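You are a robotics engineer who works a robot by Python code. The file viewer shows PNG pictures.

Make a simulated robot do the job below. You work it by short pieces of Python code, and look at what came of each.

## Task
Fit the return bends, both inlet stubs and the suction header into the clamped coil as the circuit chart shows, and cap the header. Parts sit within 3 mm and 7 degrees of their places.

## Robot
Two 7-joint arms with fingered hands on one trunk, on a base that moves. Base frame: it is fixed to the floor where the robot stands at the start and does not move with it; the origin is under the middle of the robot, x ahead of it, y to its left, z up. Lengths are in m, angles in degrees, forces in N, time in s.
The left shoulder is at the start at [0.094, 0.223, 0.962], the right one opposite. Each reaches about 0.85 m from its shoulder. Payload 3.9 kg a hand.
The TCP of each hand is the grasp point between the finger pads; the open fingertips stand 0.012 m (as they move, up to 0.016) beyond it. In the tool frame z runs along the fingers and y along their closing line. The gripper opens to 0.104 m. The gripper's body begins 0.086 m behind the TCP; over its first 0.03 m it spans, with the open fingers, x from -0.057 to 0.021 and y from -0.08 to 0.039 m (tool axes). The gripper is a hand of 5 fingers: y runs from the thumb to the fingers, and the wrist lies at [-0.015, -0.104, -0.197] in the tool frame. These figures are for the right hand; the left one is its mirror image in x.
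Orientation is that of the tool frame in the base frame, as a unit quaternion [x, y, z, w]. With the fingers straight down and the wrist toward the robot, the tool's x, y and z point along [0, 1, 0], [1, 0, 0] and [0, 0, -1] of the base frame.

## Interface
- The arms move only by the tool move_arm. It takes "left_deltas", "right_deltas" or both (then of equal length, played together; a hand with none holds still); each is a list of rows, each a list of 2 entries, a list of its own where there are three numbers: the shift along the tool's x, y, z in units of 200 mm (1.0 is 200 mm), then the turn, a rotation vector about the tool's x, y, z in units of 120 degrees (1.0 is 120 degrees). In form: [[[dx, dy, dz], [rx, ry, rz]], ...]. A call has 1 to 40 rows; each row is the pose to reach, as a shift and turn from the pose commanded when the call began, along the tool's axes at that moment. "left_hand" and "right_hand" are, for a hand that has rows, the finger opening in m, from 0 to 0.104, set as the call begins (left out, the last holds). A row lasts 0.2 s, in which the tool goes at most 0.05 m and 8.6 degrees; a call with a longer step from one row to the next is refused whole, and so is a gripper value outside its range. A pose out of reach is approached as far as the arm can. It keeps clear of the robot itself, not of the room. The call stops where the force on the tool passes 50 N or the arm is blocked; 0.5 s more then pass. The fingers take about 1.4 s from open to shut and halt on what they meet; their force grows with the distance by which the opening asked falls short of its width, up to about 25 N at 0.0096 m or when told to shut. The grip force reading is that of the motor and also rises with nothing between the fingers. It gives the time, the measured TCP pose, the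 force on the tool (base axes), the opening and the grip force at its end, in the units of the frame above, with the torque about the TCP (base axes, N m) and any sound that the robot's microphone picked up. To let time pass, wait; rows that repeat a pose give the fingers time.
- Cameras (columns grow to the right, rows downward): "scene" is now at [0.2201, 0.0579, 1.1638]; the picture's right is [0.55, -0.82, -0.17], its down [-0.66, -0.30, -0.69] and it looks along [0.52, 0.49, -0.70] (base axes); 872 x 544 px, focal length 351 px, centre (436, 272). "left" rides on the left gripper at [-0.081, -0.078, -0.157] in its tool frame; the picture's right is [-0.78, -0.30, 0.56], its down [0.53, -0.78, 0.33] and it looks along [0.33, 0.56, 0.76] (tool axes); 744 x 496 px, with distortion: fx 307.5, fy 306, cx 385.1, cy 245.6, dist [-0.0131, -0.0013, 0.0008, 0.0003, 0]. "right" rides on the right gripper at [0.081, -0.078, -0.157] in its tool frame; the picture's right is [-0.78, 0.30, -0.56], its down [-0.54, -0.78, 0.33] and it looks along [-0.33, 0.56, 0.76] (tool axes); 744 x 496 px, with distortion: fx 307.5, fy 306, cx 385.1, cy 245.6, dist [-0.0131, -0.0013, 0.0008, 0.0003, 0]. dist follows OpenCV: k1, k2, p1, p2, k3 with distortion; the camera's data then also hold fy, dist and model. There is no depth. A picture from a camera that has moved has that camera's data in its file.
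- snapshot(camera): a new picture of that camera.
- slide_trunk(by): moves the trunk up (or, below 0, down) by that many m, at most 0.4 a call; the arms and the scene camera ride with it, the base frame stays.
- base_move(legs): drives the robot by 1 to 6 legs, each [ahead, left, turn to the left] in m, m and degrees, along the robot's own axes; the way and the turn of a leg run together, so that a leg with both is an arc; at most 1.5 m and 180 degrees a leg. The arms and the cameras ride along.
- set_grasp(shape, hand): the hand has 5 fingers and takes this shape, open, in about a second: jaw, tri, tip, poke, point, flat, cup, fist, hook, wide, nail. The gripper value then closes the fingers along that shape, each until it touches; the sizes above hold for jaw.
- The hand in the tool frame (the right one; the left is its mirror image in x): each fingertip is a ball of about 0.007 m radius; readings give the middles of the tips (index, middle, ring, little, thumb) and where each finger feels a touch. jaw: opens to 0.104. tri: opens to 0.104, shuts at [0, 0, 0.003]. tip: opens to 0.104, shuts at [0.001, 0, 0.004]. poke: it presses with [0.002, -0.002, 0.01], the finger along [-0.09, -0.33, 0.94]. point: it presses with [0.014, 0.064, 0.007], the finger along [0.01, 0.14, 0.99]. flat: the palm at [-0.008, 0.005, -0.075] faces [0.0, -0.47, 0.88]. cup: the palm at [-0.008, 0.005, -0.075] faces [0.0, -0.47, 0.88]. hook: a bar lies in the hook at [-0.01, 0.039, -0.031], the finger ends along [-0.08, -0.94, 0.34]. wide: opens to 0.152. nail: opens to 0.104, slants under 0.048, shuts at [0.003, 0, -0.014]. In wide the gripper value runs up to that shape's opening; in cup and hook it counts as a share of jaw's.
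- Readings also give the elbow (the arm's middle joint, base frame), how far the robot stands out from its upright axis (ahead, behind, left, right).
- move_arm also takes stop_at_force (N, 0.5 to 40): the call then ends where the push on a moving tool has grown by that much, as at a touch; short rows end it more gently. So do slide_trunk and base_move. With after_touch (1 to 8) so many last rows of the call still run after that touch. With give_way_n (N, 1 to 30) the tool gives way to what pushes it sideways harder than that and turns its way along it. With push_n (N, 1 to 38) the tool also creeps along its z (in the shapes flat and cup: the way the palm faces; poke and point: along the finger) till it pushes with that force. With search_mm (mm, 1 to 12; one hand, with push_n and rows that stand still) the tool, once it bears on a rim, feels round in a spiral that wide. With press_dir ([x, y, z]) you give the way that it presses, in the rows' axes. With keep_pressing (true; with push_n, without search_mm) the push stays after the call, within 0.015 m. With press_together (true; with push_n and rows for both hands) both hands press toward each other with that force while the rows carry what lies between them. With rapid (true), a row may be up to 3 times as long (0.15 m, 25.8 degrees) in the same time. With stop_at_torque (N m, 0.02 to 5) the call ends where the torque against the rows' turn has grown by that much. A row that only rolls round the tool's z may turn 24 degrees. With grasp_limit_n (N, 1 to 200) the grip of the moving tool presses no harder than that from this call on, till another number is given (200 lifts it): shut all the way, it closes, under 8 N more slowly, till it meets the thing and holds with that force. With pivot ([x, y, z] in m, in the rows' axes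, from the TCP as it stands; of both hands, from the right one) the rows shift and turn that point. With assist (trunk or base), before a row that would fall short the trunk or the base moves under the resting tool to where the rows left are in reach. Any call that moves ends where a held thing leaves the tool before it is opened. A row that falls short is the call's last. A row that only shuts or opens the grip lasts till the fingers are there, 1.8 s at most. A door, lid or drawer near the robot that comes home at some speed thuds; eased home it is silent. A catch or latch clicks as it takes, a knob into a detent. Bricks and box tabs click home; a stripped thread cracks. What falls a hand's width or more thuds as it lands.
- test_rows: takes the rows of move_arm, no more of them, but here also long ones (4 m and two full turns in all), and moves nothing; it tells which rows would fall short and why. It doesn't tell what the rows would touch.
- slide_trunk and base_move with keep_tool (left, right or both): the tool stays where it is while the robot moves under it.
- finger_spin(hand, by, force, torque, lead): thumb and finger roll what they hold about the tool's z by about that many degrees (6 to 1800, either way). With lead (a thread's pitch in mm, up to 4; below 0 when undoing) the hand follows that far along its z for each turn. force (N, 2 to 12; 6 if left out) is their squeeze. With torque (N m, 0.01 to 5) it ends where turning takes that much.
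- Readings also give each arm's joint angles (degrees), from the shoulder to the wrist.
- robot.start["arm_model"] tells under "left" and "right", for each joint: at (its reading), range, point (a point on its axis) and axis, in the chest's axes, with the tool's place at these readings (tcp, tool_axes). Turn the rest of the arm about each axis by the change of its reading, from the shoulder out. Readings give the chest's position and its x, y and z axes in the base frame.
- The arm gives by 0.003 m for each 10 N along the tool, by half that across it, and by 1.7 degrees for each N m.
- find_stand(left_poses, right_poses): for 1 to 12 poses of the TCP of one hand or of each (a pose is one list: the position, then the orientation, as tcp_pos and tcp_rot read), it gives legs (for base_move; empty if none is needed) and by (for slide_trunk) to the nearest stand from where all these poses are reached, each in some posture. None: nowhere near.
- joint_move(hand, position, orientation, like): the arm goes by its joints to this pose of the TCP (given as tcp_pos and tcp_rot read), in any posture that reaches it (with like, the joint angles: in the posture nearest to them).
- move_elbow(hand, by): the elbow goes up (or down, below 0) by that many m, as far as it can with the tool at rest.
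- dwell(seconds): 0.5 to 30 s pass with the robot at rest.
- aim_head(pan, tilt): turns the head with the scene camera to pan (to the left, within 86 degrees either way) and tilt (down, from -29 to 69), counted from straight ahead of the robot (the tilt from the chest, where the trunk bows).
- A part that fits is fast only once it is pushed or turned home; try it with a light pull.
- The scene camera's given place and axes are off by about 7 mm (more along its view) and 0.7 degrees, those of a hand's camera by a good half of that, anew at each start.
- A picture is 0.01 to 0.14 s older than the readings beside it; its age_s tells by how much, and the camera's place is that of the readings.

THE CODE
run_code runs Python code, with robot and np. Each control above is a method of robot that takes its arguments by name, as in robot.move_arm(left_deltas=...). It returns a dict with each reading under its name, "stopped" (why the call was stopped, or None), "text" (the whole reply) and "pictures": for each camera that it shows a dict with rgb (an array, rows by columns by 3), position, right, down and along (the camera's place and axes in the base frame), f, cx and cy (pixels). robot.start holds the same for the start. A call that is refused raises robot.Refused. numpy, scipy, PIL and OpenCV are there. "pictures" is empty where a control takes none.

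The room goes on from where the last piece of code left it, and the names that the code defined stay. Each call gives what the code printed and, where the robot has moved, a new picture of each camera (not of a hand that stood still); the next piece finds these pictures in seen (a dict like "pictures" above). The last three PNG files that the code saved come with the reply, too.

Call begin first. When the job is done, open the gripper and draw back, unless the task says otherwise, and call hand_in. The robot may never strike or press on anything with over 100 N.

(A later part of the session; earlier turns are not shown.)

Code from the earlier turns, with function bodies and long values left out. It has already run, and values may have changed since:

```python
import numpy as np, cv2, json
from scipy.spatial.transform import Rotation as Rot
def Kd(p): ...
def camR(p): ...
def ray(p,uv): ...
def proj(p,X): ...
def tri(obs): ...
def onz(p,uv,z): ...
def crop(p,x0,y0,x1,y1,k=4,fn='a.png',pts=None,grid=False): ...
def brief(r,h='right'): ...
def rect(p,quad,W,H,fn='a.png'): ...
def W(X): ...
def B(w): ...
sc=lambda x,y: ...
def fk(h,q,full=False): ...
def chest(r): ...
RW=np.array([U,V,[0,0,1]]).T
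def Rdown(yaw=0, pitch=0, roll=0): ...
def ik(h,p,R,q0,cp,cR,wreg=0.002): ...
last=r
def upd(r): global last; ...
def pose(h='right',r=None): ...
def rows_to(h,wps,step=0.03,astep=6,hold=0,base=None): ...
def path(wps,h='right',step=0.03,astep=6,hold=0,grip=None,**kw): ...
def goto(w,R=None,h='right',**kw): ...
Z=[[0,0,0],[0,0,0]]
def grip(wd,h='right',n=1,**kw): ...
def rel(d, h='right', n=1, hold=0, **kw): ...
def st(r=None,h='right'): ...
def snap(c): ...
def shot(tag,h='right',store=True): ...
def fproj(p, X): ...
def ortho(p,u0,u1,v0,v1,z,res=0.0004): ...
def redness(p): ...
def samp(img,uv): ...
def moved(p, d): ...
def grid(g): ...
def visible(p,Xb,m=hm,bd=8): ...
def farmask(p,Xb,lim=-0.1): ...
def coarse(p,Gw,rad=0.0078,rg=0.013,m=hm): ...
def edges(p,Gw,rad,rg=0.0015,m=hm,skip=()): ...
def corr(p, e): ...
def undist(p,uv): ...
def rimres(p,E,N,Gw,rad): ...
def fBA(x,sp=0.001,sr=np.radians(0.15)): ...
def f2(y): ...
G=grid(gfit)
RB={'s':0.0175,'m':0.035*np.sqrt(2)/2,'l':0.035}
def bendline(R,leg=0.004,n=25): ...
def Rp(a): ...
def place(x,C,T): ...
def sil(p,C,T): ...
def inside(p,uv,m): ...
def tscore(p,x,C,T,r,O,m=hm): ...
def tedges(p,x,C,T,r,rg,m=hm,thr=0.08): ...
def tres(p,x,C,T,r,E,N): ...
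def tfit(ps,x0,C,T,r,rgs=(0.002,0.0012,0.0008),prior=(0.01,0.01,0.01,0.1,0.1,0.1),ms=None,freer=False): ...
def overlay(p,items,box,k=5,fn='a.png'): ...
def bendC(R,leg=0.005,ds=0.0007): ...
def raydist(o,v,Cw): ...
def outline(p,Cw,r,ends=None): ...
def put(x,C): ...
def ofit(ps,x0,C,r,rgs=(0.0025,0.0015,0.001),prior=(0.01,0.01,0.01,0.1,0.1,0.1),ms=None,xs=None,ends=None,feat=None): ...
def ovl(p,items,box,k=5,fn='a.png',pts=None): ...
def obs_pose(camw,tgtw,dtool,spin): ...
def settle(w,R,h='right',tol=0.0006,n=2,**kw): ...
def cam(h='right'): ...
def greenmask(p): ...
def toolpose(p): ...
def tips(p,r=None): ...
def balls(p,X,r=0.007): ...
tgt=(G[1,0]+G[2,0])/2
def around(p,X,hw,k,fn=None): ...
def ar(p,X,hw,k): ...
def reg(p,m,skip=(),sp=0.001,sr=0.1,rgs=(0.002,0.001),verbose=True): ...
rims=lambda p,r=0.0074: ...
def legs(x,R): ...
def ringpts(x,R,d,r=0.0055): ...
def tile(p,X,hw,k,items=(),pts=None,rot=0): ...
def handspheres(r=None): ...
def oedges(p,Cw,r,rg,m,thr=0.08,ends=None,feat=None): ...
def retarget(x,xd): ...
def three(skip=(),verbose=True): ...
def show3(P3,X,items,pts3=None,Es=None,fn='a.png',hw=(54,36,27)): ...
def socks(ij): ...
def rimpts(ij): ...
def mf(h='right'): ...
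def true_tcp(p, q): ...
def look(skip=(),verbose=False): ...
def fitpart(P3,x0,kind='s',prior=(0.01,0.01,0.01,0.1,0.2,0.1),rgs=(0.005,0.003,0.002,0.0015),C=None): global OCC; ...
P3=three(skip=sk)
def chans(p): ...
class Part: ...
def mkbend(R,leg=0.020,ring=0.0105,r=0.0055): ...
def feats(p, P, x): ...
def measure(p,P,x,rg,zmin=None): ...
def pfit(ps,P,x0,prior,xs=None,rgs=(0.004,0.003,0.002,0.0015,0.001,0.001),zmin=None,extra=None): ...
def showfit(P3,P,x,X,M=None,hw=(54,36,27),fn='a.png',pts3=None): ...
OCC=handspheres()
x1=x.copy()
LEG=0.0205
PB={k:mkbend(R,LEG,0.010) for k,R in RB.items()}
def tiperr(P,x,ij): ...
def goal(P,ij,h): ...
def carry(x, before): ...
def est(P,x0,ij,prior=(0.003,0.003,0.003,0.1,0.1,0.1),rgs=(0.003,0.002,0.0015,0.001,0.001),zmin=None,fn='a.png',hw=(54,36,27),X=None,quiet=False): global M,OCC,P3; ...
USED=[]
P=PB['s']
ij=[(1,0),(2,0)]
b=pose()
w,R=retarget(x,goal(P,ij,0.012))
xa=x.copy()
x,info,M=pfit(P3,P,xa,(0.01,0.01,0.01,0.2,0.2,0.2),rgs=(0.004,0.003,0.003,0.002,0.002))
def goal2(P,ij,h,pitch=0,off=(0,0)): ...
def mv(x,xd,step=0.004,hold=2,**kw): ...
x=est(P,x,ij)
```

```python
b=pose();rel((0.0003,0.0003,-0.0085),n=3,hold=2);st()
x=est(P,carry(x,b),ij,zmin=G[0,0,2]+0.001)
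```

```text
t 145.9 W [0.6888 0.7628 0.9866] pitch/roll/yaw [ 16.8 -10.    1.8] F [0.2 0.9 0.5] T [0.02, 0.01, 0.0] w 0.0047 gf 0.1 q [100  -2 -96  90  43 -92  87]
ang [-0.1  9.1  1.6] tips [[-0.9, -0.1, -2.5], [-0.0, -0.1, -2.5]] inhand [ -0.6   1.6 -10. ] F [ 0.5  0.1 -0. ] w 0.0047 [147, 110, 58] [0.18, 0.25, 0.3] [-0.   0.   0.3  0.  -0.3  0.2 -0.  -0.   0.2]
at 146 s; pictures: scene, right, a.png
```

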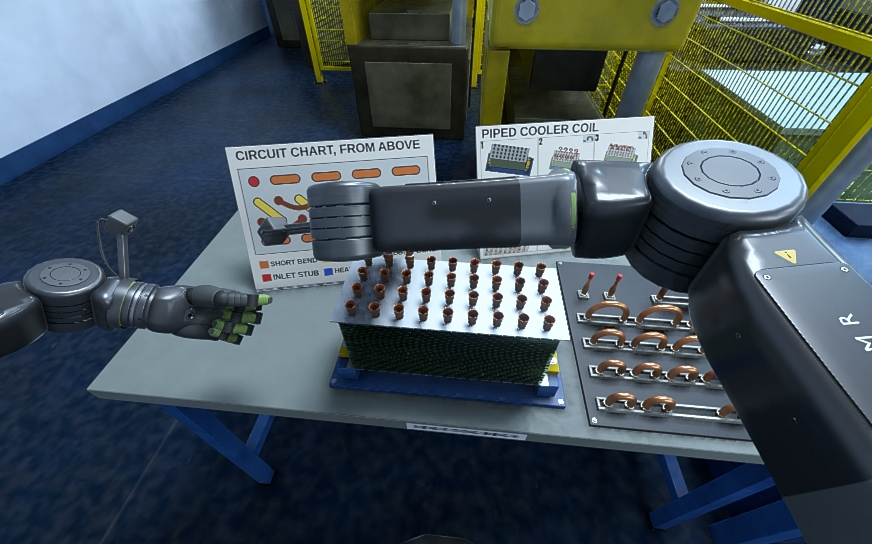

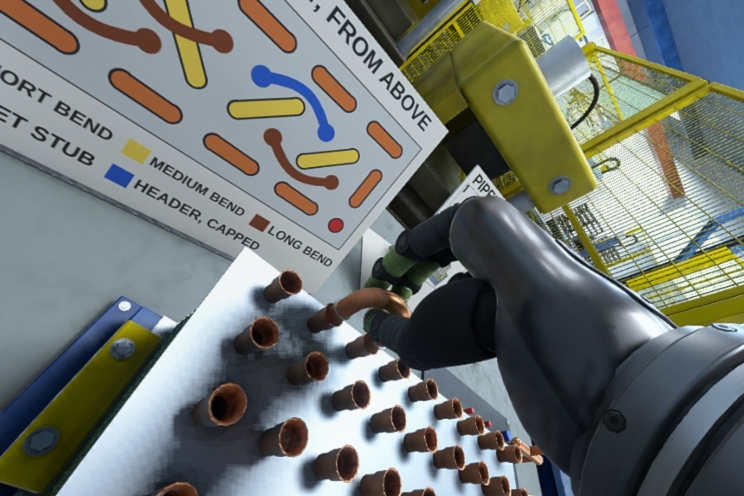

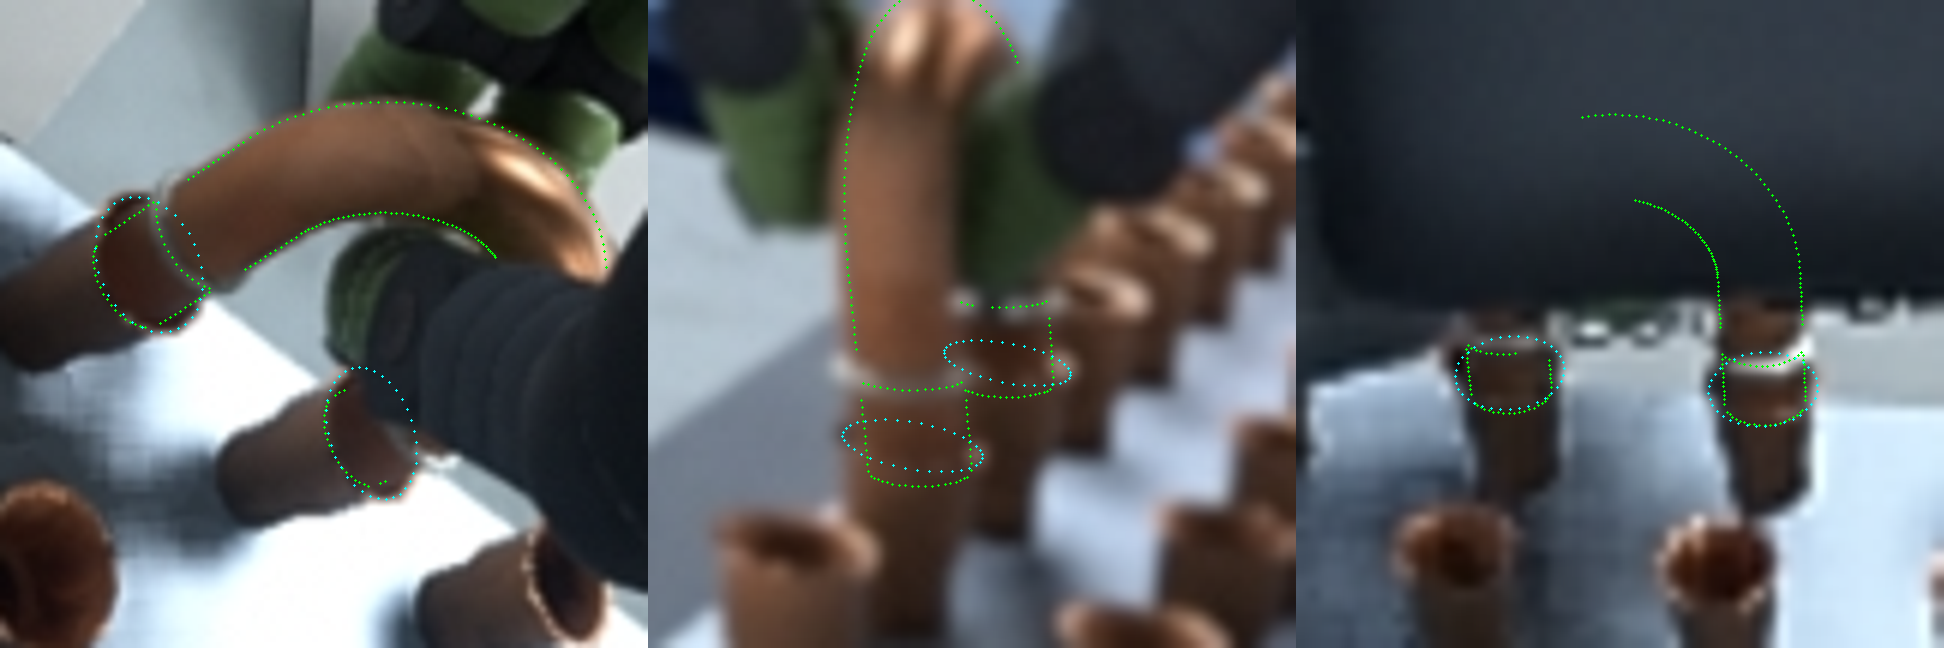

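```python
b=pose();rel((-0.003,0,-0.004),n=3,hold=2);st()
x=est(P,goal2(P,ij,-0.006,np.radians(4)),ij,zmin=G[0,0,2]+0.001,fn='b.png')
b=pose();rel((-0.002,0,-0.004),n=3,hold=2);st()
x=est(P,goal2(P,ij,-0.009,np.radians(1)),ij,zmin=G[0,0,2]+0.001)
```

```text
t 146.9 W [0.6877 0.7644 0.982 ] pitch/roll/yaw [ 16.8 -10.    1.8] F [-0.4  0.3 -0.8] T [-0.02, -0.02, -0.04] w 0.0047 gf 0.0 q [ 97  -2 -94  90  40 -94  86]
ang [0.5 7.1 1.7] tips [[-1.1, -0.3, -6.9], [-0.2, -0.3, -7.2]] inhand [ -2.8   1.2 -10. ] F [ 0.2  0.2 -0.1] w 0.0047 [135, 91, 12] [0.19, 0.23, 0.08] [-0.   0.   0.3  0.  -0.2  0.2  0.  -0.   0. ]
t 148.2 W [0.6858 0.7639 0.9792] pitch/roll/yaw [ 16.8 -10.    1.8] F [-0.2  0.1 -0.4] T [0.01, -0.03, -0.03] w 0.0069 gf 0.0 q [ 97  -2 -94  90  39 -94  86]
ang [-2.3  1.4  0.2] tips [[-0.6, -0.9, -9.2], [-0.6, -0.9, -7.7]] inhand [ -1.4   0.  -12.3] F [0.3 0.  0.1] w 0.0069 [141, 78, 7] [0.18, 0.17, 0.81] [ 0.  -0.   0.4 -0.1 -0.1  0.2  0.   0.   0. ]
at 148 s; pictures: scene, right, b.png, a.png
```

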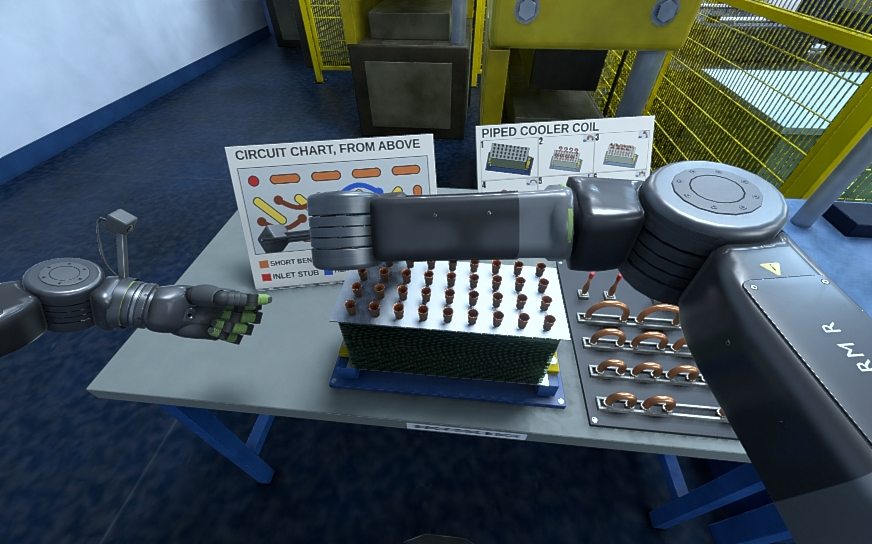

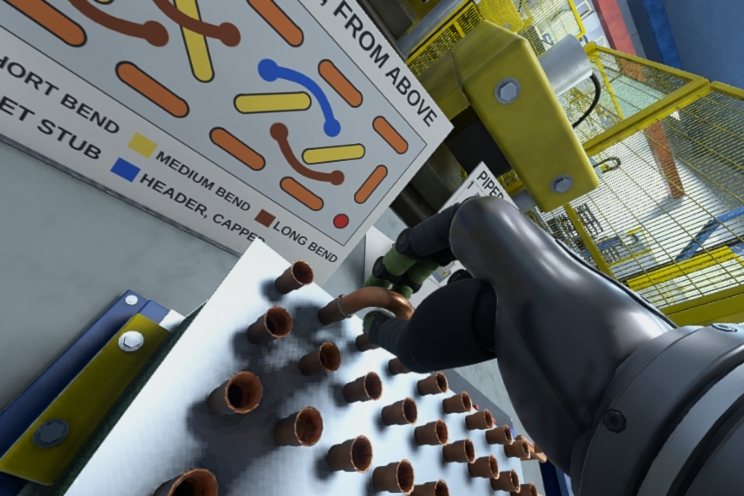

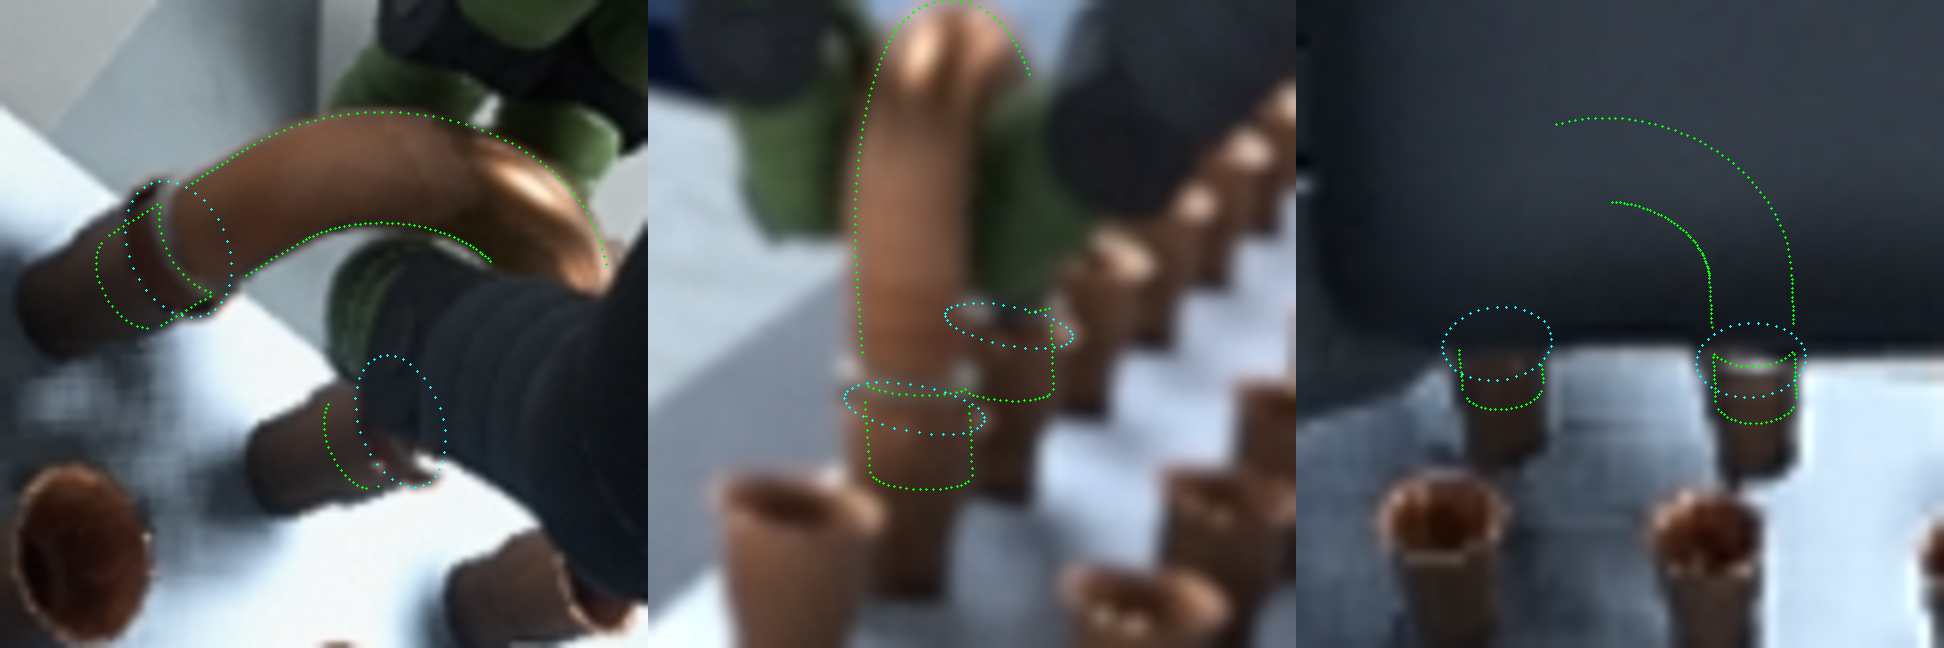

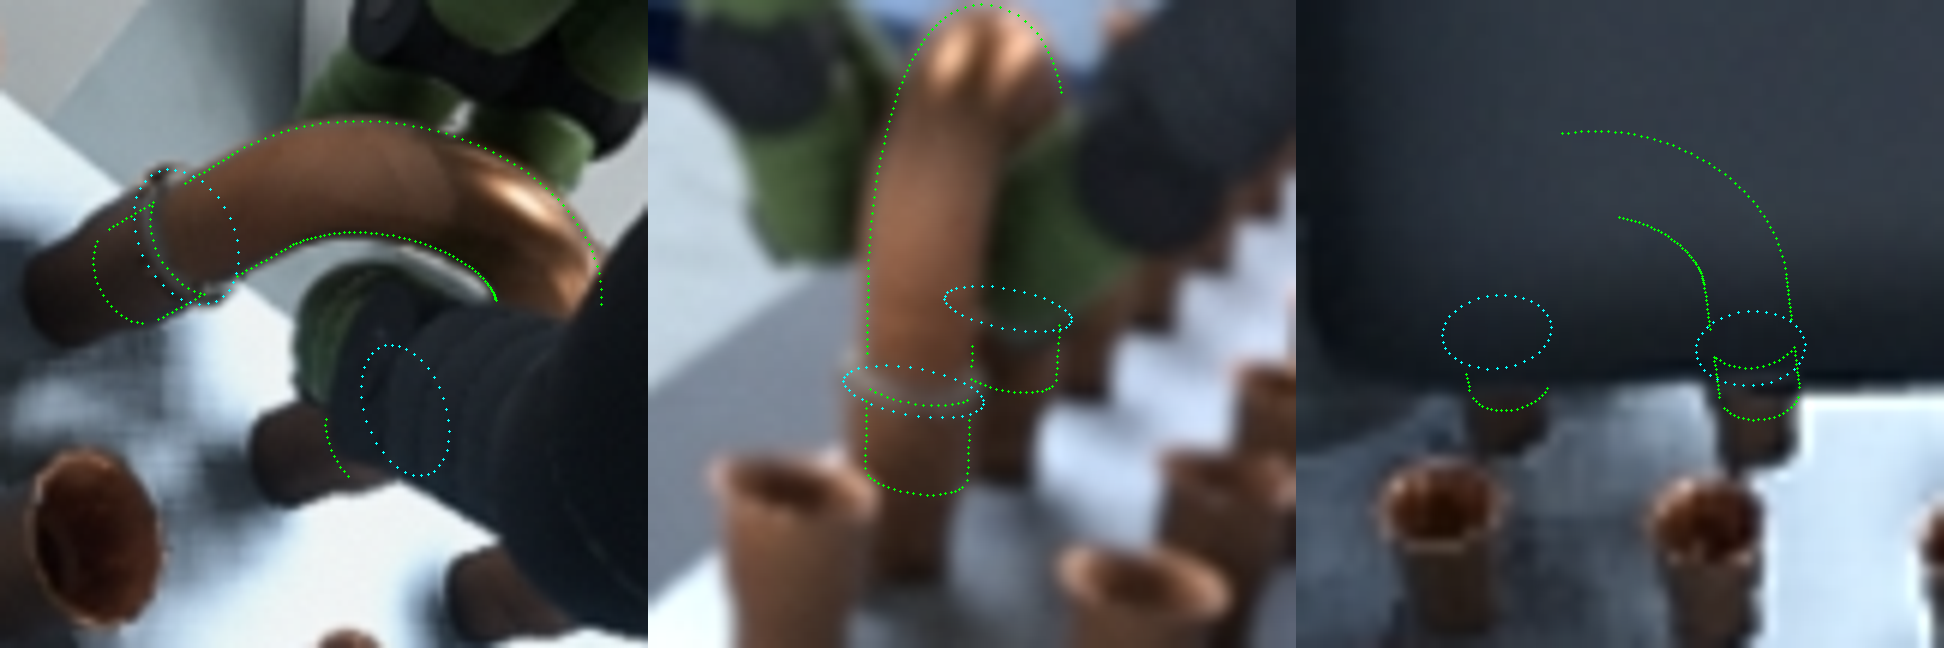

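```python
grip(0.016,n=3);st()
rel((0.002,0,0.005),n=3,right_hand=0.028,hold=2);st()
rel((0,0,0.04),n=4);
goto(tgt+(0.0,-0.02,0.085),Rdown(0),hold=2);st()
x=est(P,goal2(P,ij,-0.009),ij,zmin=G[0,0,2]+0.001)
```

```text
t 149.2 W [0.6859 0.7638 0.9793] pitch/roll/yaw [ 16.8 -10.    1.8] F [0.3 0.5 0.2] T [0.01, 0.02, 0.02] w 0.0178 gf 0.1 q [ 97  -2 -94  90  39 -94  86]
t 150.3 W [0.687  0.7668 0.9836] pitch/roll/yaw [ 16.8 -10.    1.8] F [0.6 0.  0.7] T [0.02, 0.0, 0.01] w 0.0297 gf 0.1 q [ 97  -2 -94  90  40 -94  86]
t 153.0 W [0.6828 0.7437 1.0458] pitch/roll/yaw [-0.2  0.2 -0. ] F [-0.2 -0.4 -0.1] T [0.0, -0.01, 0.01] w 0.0297 gf 0.0 q [ 99   3 -78  85  57 -96  78]
ang [0.1 0.6 0.6] tips [[-0.7, 0.2, -7.3], [-0.5, 0.2, -7.4]] inhand [20.1 -0.9 53.7] F [-0.5 -0.2 -0.2] w 0.0297 [178, 123, 214] [0.12, 0.2, 0.17] [-0.   0.1  0.1 -0.3 -0.3  0.1 -0.  -0.2 -0.1]
at 153 s; pictures: scene, right, a.png
```

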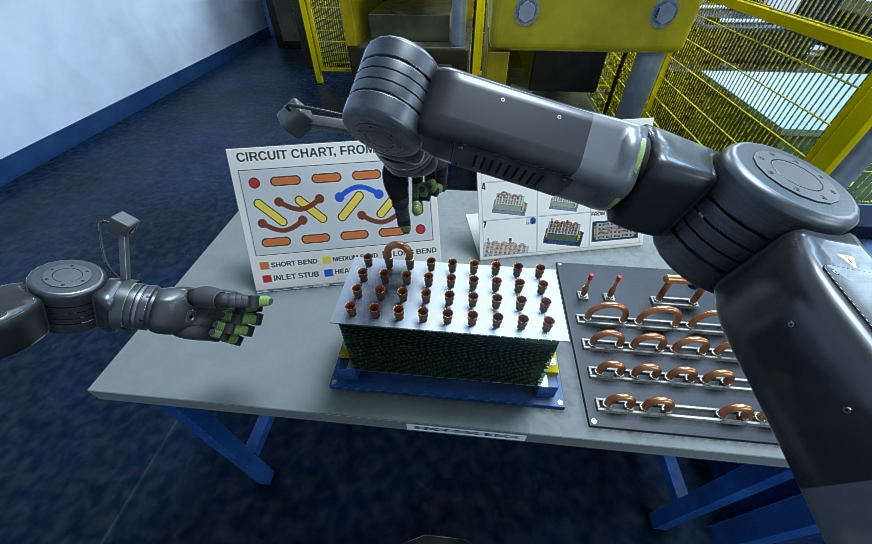

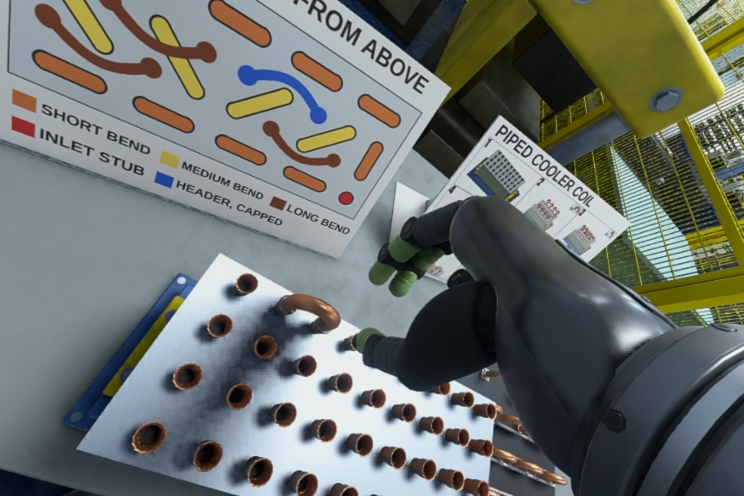

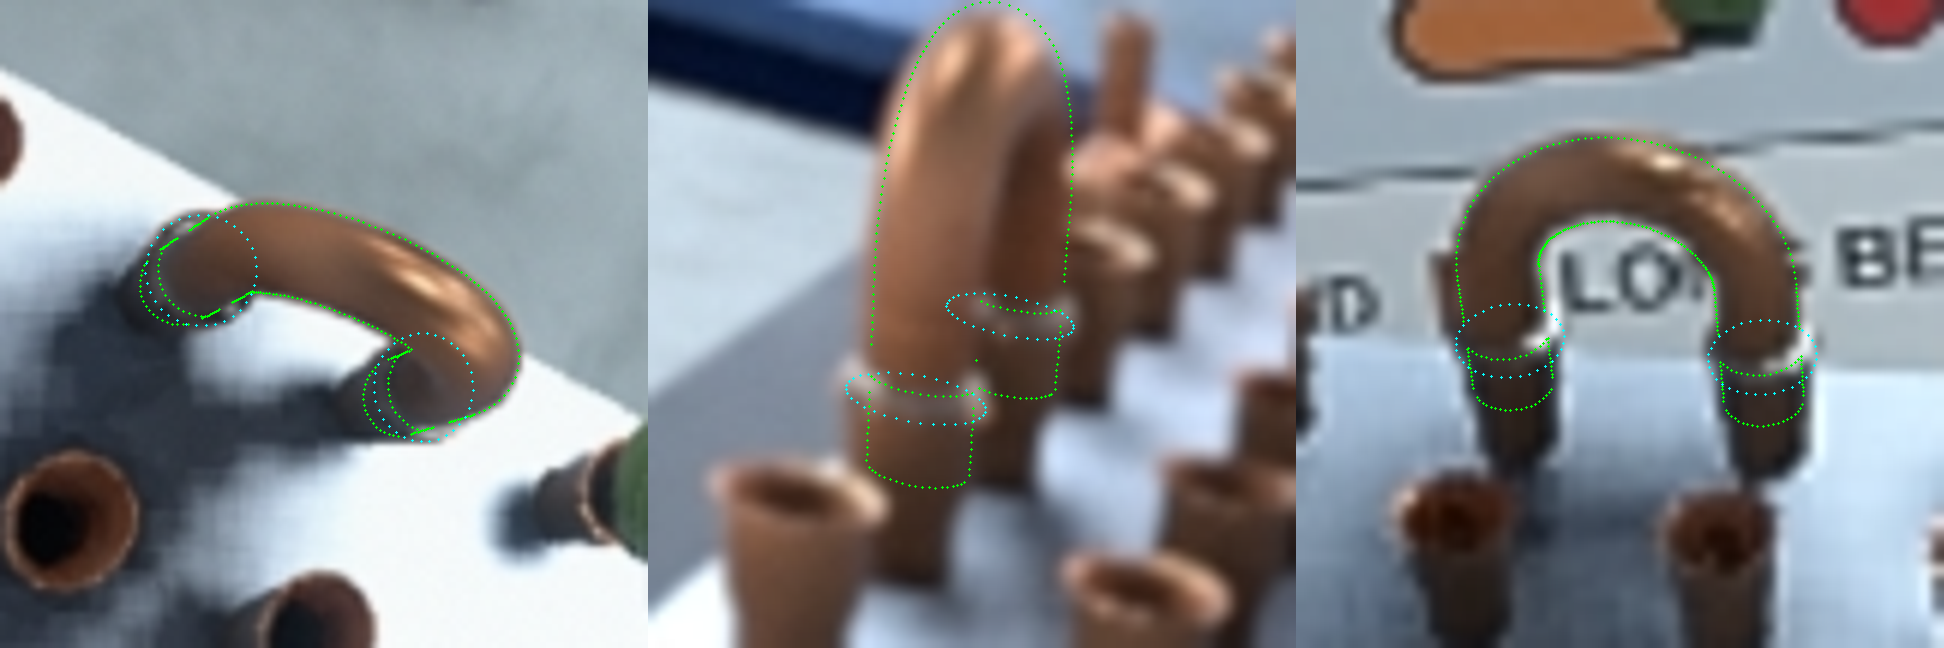

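```python
USED=[(1,0),(2,0)]
goto(tgt+(-0.02,-0.07,0.11),Rdown(0),hold=2)
q,t0,R0=look(USED)
def rep(tag):
    global t0
    q,t,R=look(USED);print(tag,'t',last['time_s'],'moved',((t-t0)*1000).round(1),'read-seen',((W(pose()[0])-t)*1000).round(1),last['stopped']);t0=t
for i in range(2): rep('rest')
for i in range(5):
    upd(robot.move_arm(right_deltas=[Z],push_n=1));rep('push')
print(last['text'][-300:])
for i in range(3):
    upd(robot.slide_trunk(by=0.005));rep('trunk')
for i in range(3):
    upd(robot.slide_trunk(by=-0.005));rep('trunk')
```

```text
rest t 154.3 moved [ 0. -0. -0.] read-seen [-0.6  0.6 -1.2] None
rest t 154.3 moved [-0.   0.   0.1] read-seen [-0.6  0.6 -1.2] None
push t 154.7 moved [-0.1  0.4 -0.4] read-seen [-0.6  0.6 -1.2] None
push t 155.3 moved [-1.   1.5 -1.3] read-seen [ 0.2 -0.7 -0.1] None
push t 155.6 moved [ 0.1  0.  -0. ] read-seen [ 0.2 -0.7 -0.1] None
push t 156.3 moved [ 1.2 -0.8 -1.9] read-seen [-1.1  0.2  0.2] None
push t 156.6 moved [-0.  0. -0.] read-seen [-1.1  0.2  0.2] None
.0, -150.0]
trunk travel left (down, up): [-0.255, 0.136]
robot x, y, heading: [0.0729, 0.6719, 9.1]
stands out: [0.553, 0.391, 0.611, 0.332]
chest position: [0.063, 0.6726, 1.141]
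chest axes: [[0.986, 0.1521, -0.069], [-0.1526, 0.9883, -0.0021], [0.0679, 0.0126, 0.9976]]
head pan, tilt: [4.9, 42.0]
trunk t 157.5 moved [0.3 1.5 4.9] read-seen [-1.1 -0.8  0.1] None
trunk t 158.4 moved [-0.8 -0.5  6. ] read-seen [-0.  -0.7 -0.7] None
trunk t 159.3 moved [ 0.4 -0.5  5.4] read-seen [-0.8  0.1 -0.6] None
trunk t 160.2 moved [-0.1 -1.5 -4. ] read-seen [-0.2  0.1 -1.2] None
trunk t 161.1 moved [-1.2  3.9 -4.4] read-seen [ 0.2 -1.1 -0.7] None
trunk t 161.9 moved [-0.4 -3.  -6.4] read-seen [-0.2 -0.2 -0.4] None
at 162 s; pictures: scene, right
```

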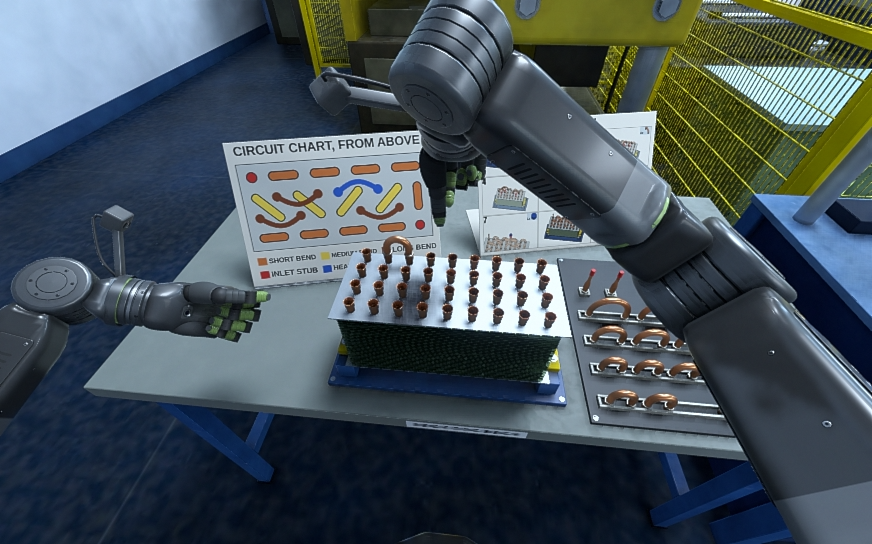

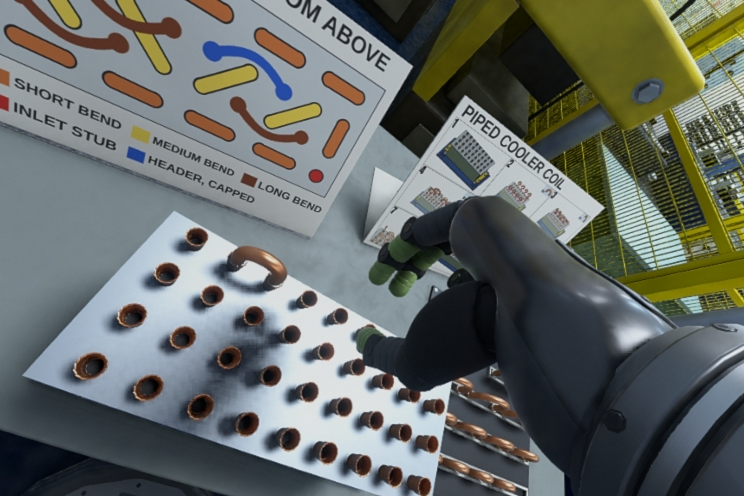

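```python
upd(robot.set_grasp(shape='poke',hand='right'));print(last['right_fingertips'])
def sounds(r=None):
    r=r or last;known=('time_s','left','right','trunk travel','robot x','stands out','chest','head pan')
    return [l for l in r['text'].split('\n') if not l.startswith(known)]
def handspheres(r=None):
    r=r or last;t,R=pose('right',r);f=np.array(r['right_fingertips']);S=[]
    def cap(a,b,ra,rb):
        for s_ in np.linspace(0,1,8): S.append(np.r_[t+R@(a+(b-a)*s_),ra+(rb-ra)*s_])
    sh=r['right_shape']
    if sh!='poke':
        a=f[4];b=a+(0,-0.012,-0.02);c=b+(0,-0.016,-0.045);cap(a,b,0.008,0.0105);cap(b,c,0.0105,0.016)
    for i in((0,1) if sh=='tri' else (0,)):
        a=f[i];b=a+(0,0.011,-0.018);cap(a,b,0.007,0.008);cap(b,b+(0,0.008,-0.03),0.008,0.009)
    cap(np.array([-0.015,-0.104,-0.197]),np.array([-0.015,-0.104,-0.197])+R.T@(np.array(r['right_elbow'])-t-R@np.array([-0.015,-0.104,-0.197]))*0.3,0.04,0.04)
    return np.array(S)
f0=np.array(last['right_fingertips'][0])
top=W(put(x,np.zeros((1,3))))[0];top[:2]=tgt[:2]
w=top+(0,0,0.0055+0.007)-W(Rdown(0)@f0)
path([(w+(0,0,0.03),Rdown(0)),(w+(0,0,0.004),Rdown(0))],step=0.02,hold=2);st()
print(W(pose()[0]+pose()[1]@np.array(last['right_fingertips'][0]))-top)
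x=est(P,x,ij,zmin=G[0,0,2]+0.001,X=B(top),fn='b.png')
for F in(4,10):
    upd(robot.move_arm(right_deltas=[Z]*10,push_n=F,press_dir=[0,0,1]));st();print(sounds(),last.get('right_touch'),last['right_fingertips'][0])
    x=est(P,x,ij,zmin=G[0,0,2]+0.001,X=B(top-(0,0,0.01)))
```

```text
[[0.0017, 0.006, 0.0052], [-0.0089, -0.0029, -0.0409], [-0.0249, -0.0072, -0.0521], [-0.038, -0.0089, -0.055], [0.0098, 0.0016, -0.0377]]
t 165.2 W [0.6776 0.7631 1.0122] pitch/roll/yaw [ 0.2 -0.1 -0.2] F [0.8 0.5 0.4] T [-0.04, 0.03, 0.0] w 0.0001 gf 0.0 q [ 93   0 -76  85  51 -98  78]
[-0.0023  0.002   0.016 ]
ang [0.5 1.9 0.8] tips [[-1.7, 0.8, -7.4], [-1.4, 0.8, -7.7]] inhand [ 1.2  4.  20.2] F [ 0.1  0.2 -0.2] w 0.0001 [157, 132, 213] [0.18, 0.26, 0.22] [-0.   0.   0.1 -0.3  0.2  0.2  0.1 -0.3 -0. ]
t 167.8 W [0.6757 0.7632 0.999 ] pitch/roll/yaw [ 0.2 -0.1 -0. ] F [-1.2  0.7  1.5] T [-0.01, -0.01, 0.0] w 0.0001 gf 0.0 q [ 92   0 -77  86  50 -97  78]
[] [[0.0061, 0.0048, 0.0052], None, None, None, None] [0.003, -0.0017, 0.0024]
ang [0.4 8.4 1.2] tips [[-1.6, 0.5, -6.7], [-1.0, 0.5, -7.0]] inhand [ 1.  10.5  6.8] F [-0.2  0.   0.6] w 0.0001 [113, 106, 175] [0.13, 0.18, 0.23] [-0.  -0.   0.1 -0.2  0.2 -0.   0.1 -0.2 -0. ]
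t 170.1 W [0.6727 0.7631 0.9862] pitch/roll/yaw [ 0.5 -0.   0.1] F [-6.6  0.4  5.8] T [0.05, -0.07, 0.05] w 0.0001 gf 0.1 q [ 91   0 -78  86  48 -97  79]
[] [[0.0038, 0.0078, -0.0062], None, None, None, None] [0.0025, -0.0009, 0.0023]
ang [1.4 8.5 2.8] tips [[-1.3, 0.7, -6.6], [0.1, 0.8, -7.5]] inhand [ 0.8 14.3 -5.7] F [-4.6 -0.6  3.6] w 0.0001 [96, 83, 127] [0.15, 0.19, 0.22] [-0.   0.   0.1  0.3 -0.   0.1  0.1 -0.  -0.1]
at 170 s; pictures: scene, right, b.png, a.png
```

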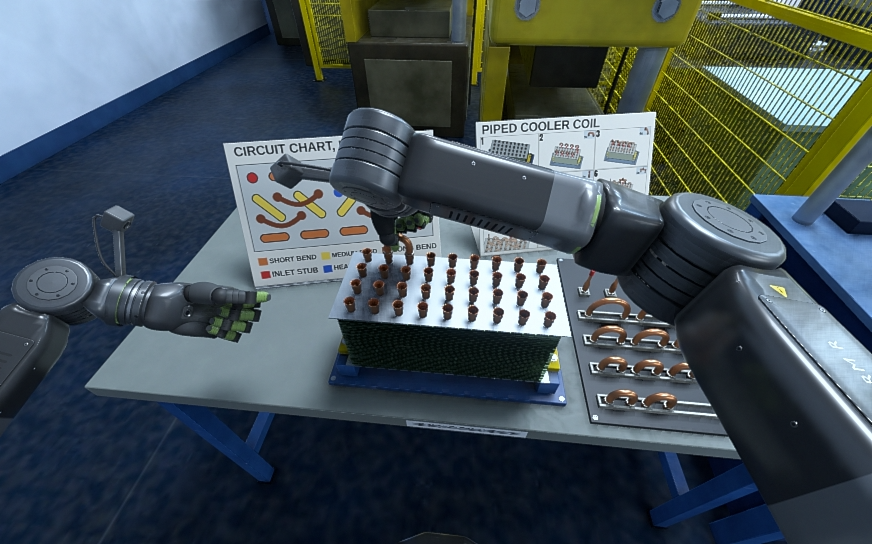

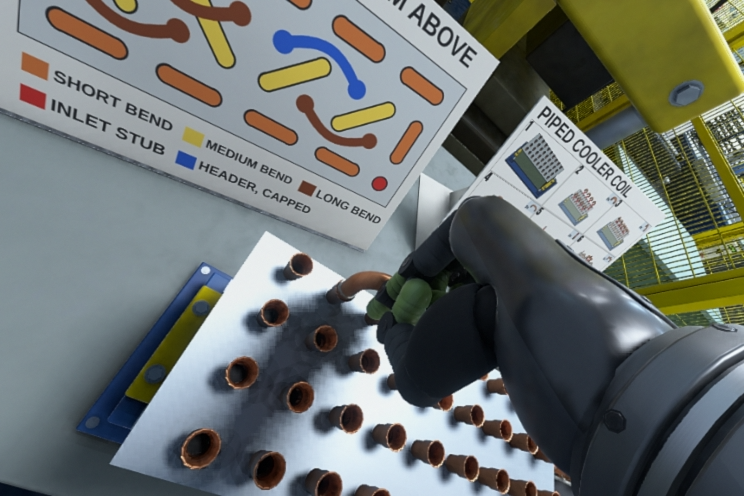

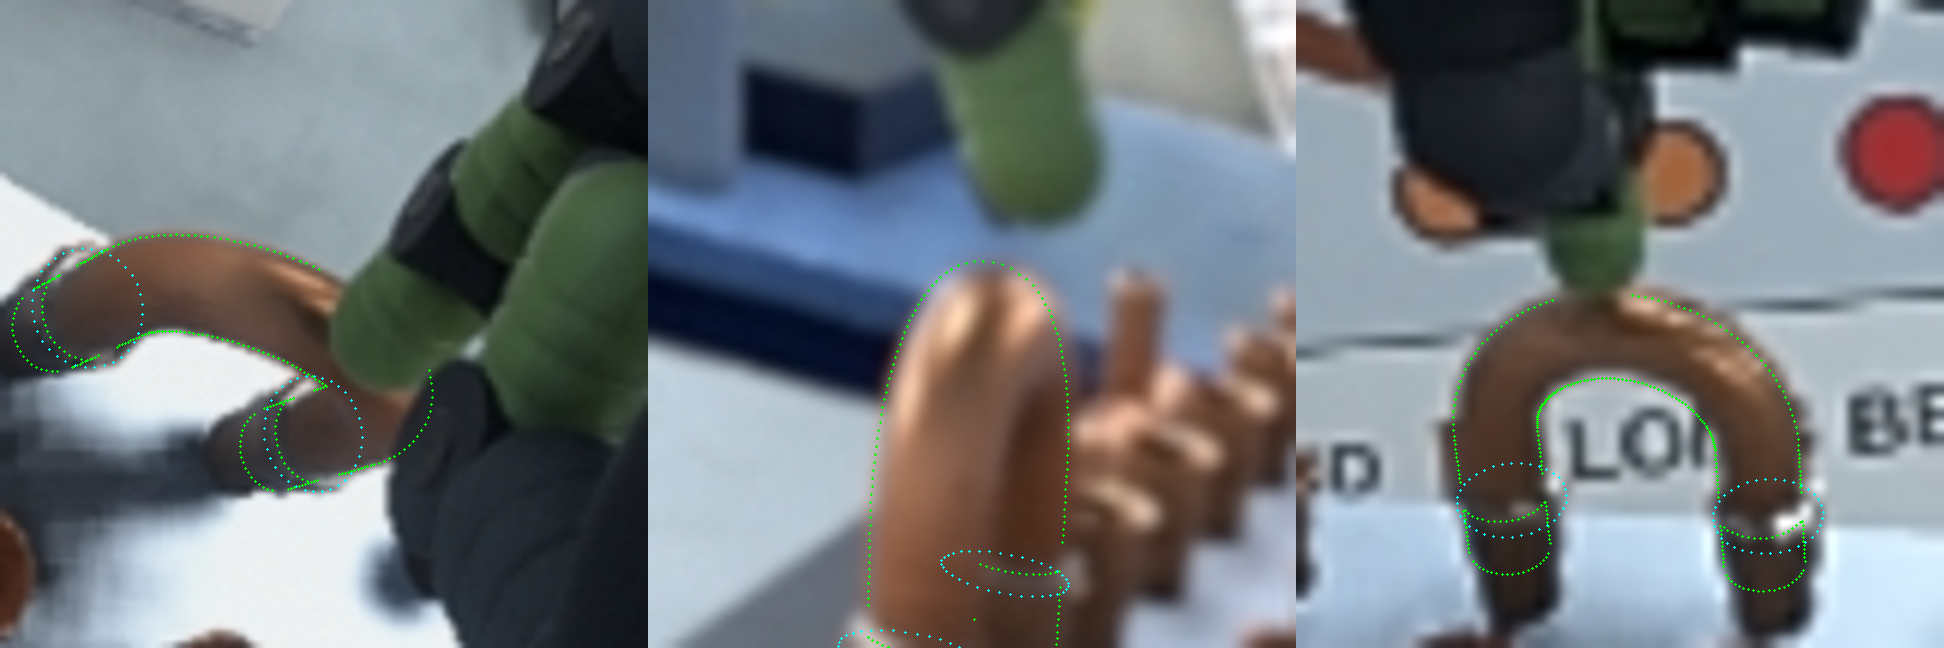

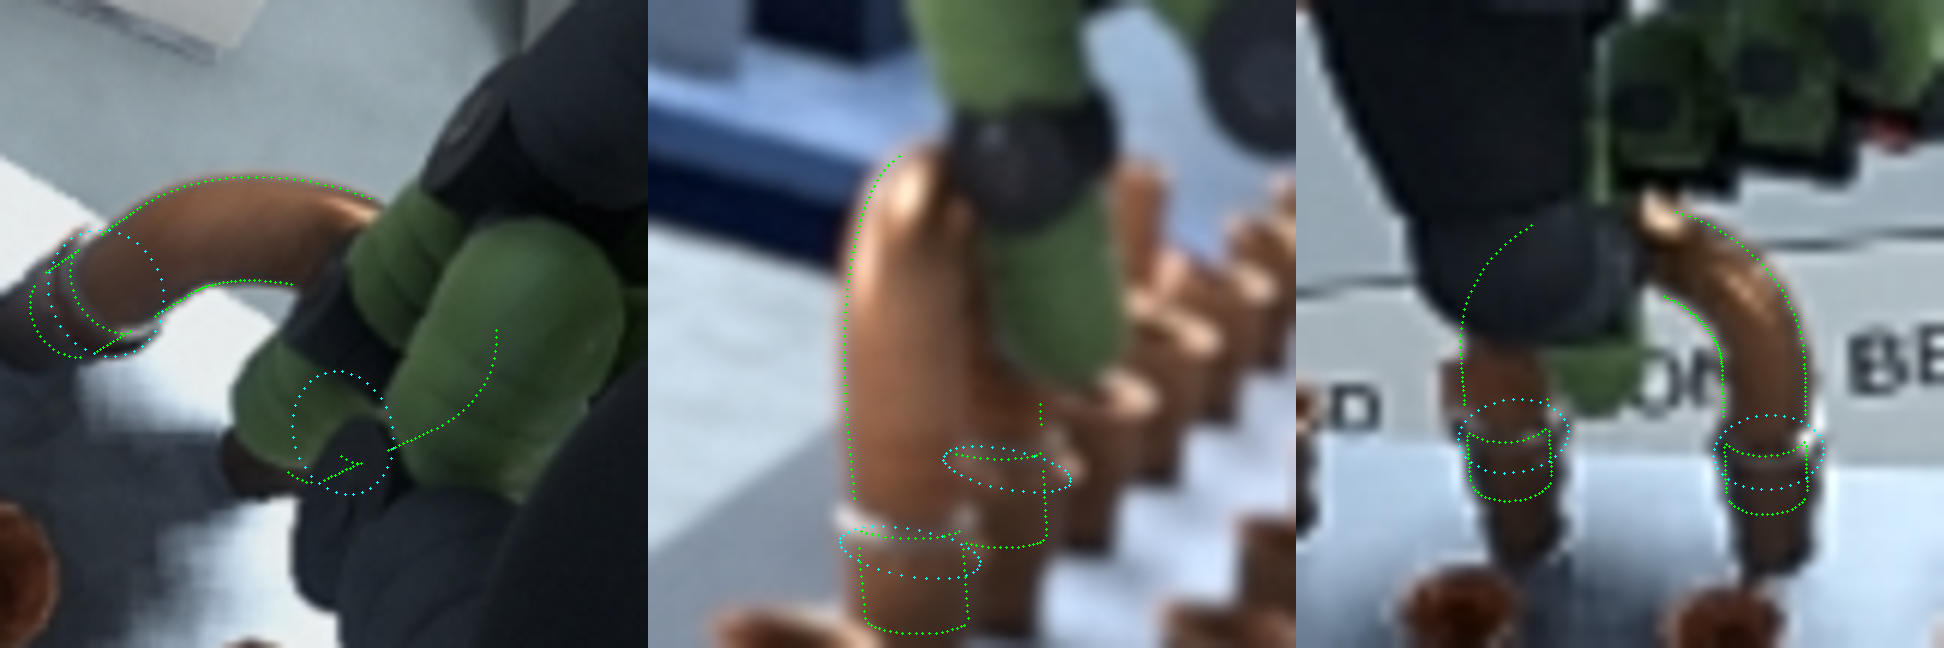

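```python
rel((-0.004,0,0.003),n=2);rel((0,0,0.035),n=4,hold=2);st();print(last['right_fingertips'])
x=est(P,x,ij,zmin=G[0,0,2]+0.001,X=B(top-(0,0,0.01)))
```

```text
t 172.5 W [0.6721 0.762  1.0218] pitch/roll/yaw [ 0.1 -0.2  0.1] F [ 0.7  0.2 -1. ] T [-0.02, -0.01, -0.02] w 0.0001 gf 0.0 q [  94    0  -75   86   51 -100   77]
[[0.001, -0.0007, 0.0037], [-0.0092, -0.0039, -0.0478], [-0.0249, -0.0069, -0.0549], [-0.0372, -0.0092, -0.0614], [0.0067, -0.0027, -0.0403]]
ang [0.2 0.9 0.7] tips [[-0.5, 0.2, -7.4], [-0.2, 0.2, -7.5]] inhand [ 2.  10.  29.7] F [-0.1 -0.   0.5] w 0.0001 [158, 123, 220] [0.12, 0.26, 0.17] [-0.   0.1  0.  -0.2 -0.4  0.1  0.  -0.2 -0. ]
at 173 s; pictures: scene, right, a.png
```

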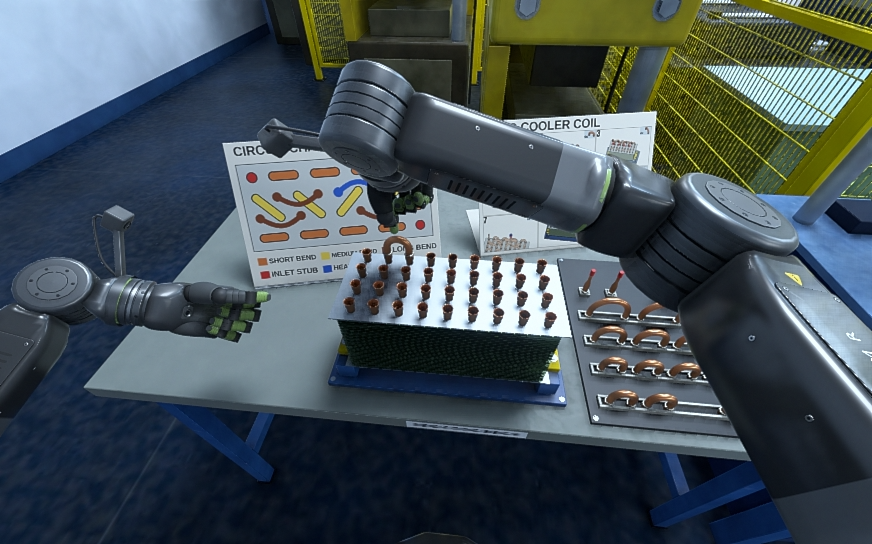

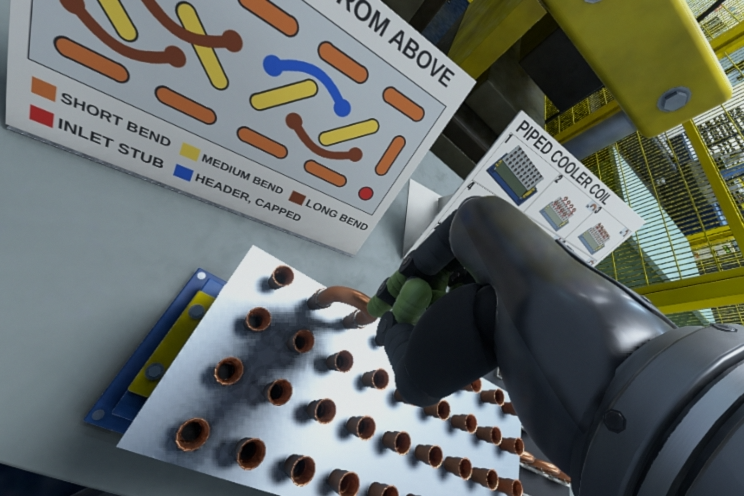

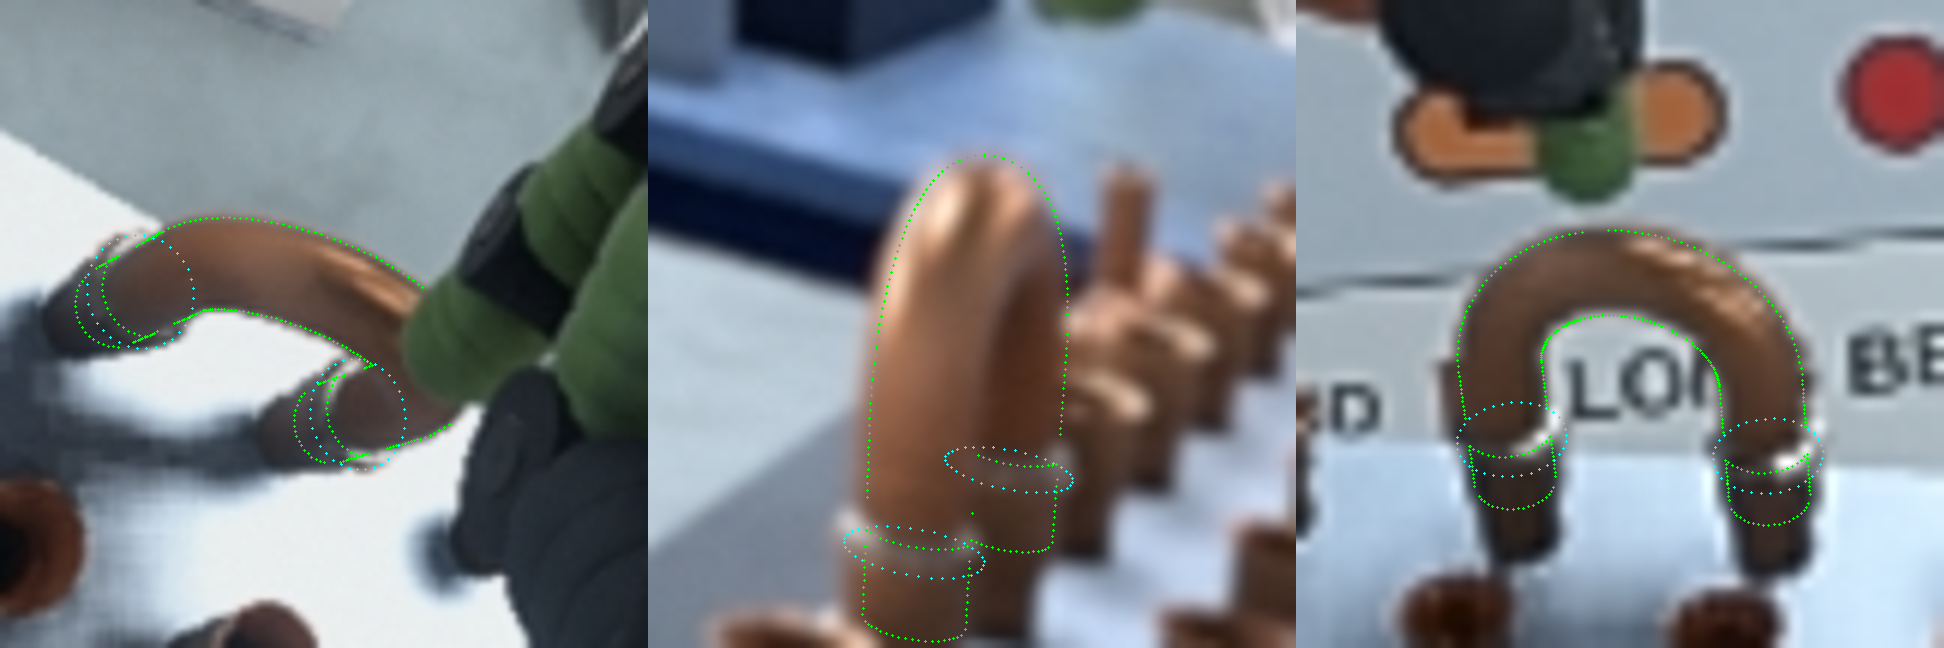

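```python
FP=np.array([0.002,-0.0012,0.003])
top=W(put(x,np.zeros((1,3))))[0];top[:2]=tgt[:2]
w=top+(0,0,0.0055+0.007)-W(Rdown(0)@FP)
goto(w+(0.0005,0,0.003),Rdown(0),step=0.01,hold=2);st()
print(W(pose()[0]+pose()[1]@np.array(last['right_fingertips'][0]))-top)
for F in(5,12,20):
    rel((0,0,-0.012),n=10,stop_at_force=F-(mf()[2] if F>5 else 0));upd(robot.dwell(seconds=0.5));st();print(sounds(),last.get('right_touch'),last['right_fingertips'][0])
    x=est(P,x,ij,zmin=G[0,0,2]+0.001,X=B(top-(0,0,0.01)))
    if abs(np.degrees(x[4]))>5: break
```

```text
t 173.5 W [0.6843 0.7615 1.0096] pitch/roll/yaw [ 0.1 -0.2  0.1] F [ 0.2 -0.9 -0.2] T [0.0, 0.02, 0.03] w 0.0001 gf 0.0 q [ 93   0 -75  83  50 -98  76]
[0.0027 0.0013 0.0153]
STOPPED: stopped in row 10 (right hand): the force on the tool changed by as much as was asked; the commanded pose now lies on the row's line, as far along as the tool got
t 176.4 W [0.6852 0.7615 1.0032] pitch/roll/yaw [ 0.1 -0.2  0.1] F [-0.3  0.2  2.9] T [0.03, -0.02, -0.01] w 0.0001 gf 0.1 q [ 92   0 -76  84  49 -97  76]
[] [[0.0017, 0.001, 0.0079], None, None, None, None] [0.0019, 0.0027, 0.0032]
ang [ 0.5 -2.7  0.7] tips [[-0.9, 0.8, -7.4], [-0.6, 0.8, -7.7]] inhand [ 2.9 -5.9 11.2] F [-0.   0.4  2.9] w 0.0001 [147, 111, 218] [0.15, 0.2, 0.2] [-0.1  0.1  0.1  0.1 -0.4  0.1  0.2 -0.3  0. ]
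t 179.7 W [0.6871 0.7605 0.9917] pitch/roll/yaw [ 0.1 -0.2  0.1] F [5.  0.2 0.4] T [0.01, 0.01, 0.0] w 0.0001 gf 0.1 q [ 91   0 -76  84  48 -96  77]
[] [[0.0018, -0.0033, 0.0019], None, None, None, None] [0.0011, 0.0019, 0.0027]
ang [ 1.1 -6.9  0.8] tips [[-0.5, 0.8, -5.7], [-0.0, 0.9, -6.3]] inhand [  3.4 -10.   -1.6] F [2.7 0.1 0.2] w 0.0001 [128, 116, 230] [0.16, 0.25, 0.17] [-0.   0.   0.2  0.4 -0.   0.1  0.1 -0.   0. ]
at 180 s; pictures: scene, right, a.png
```

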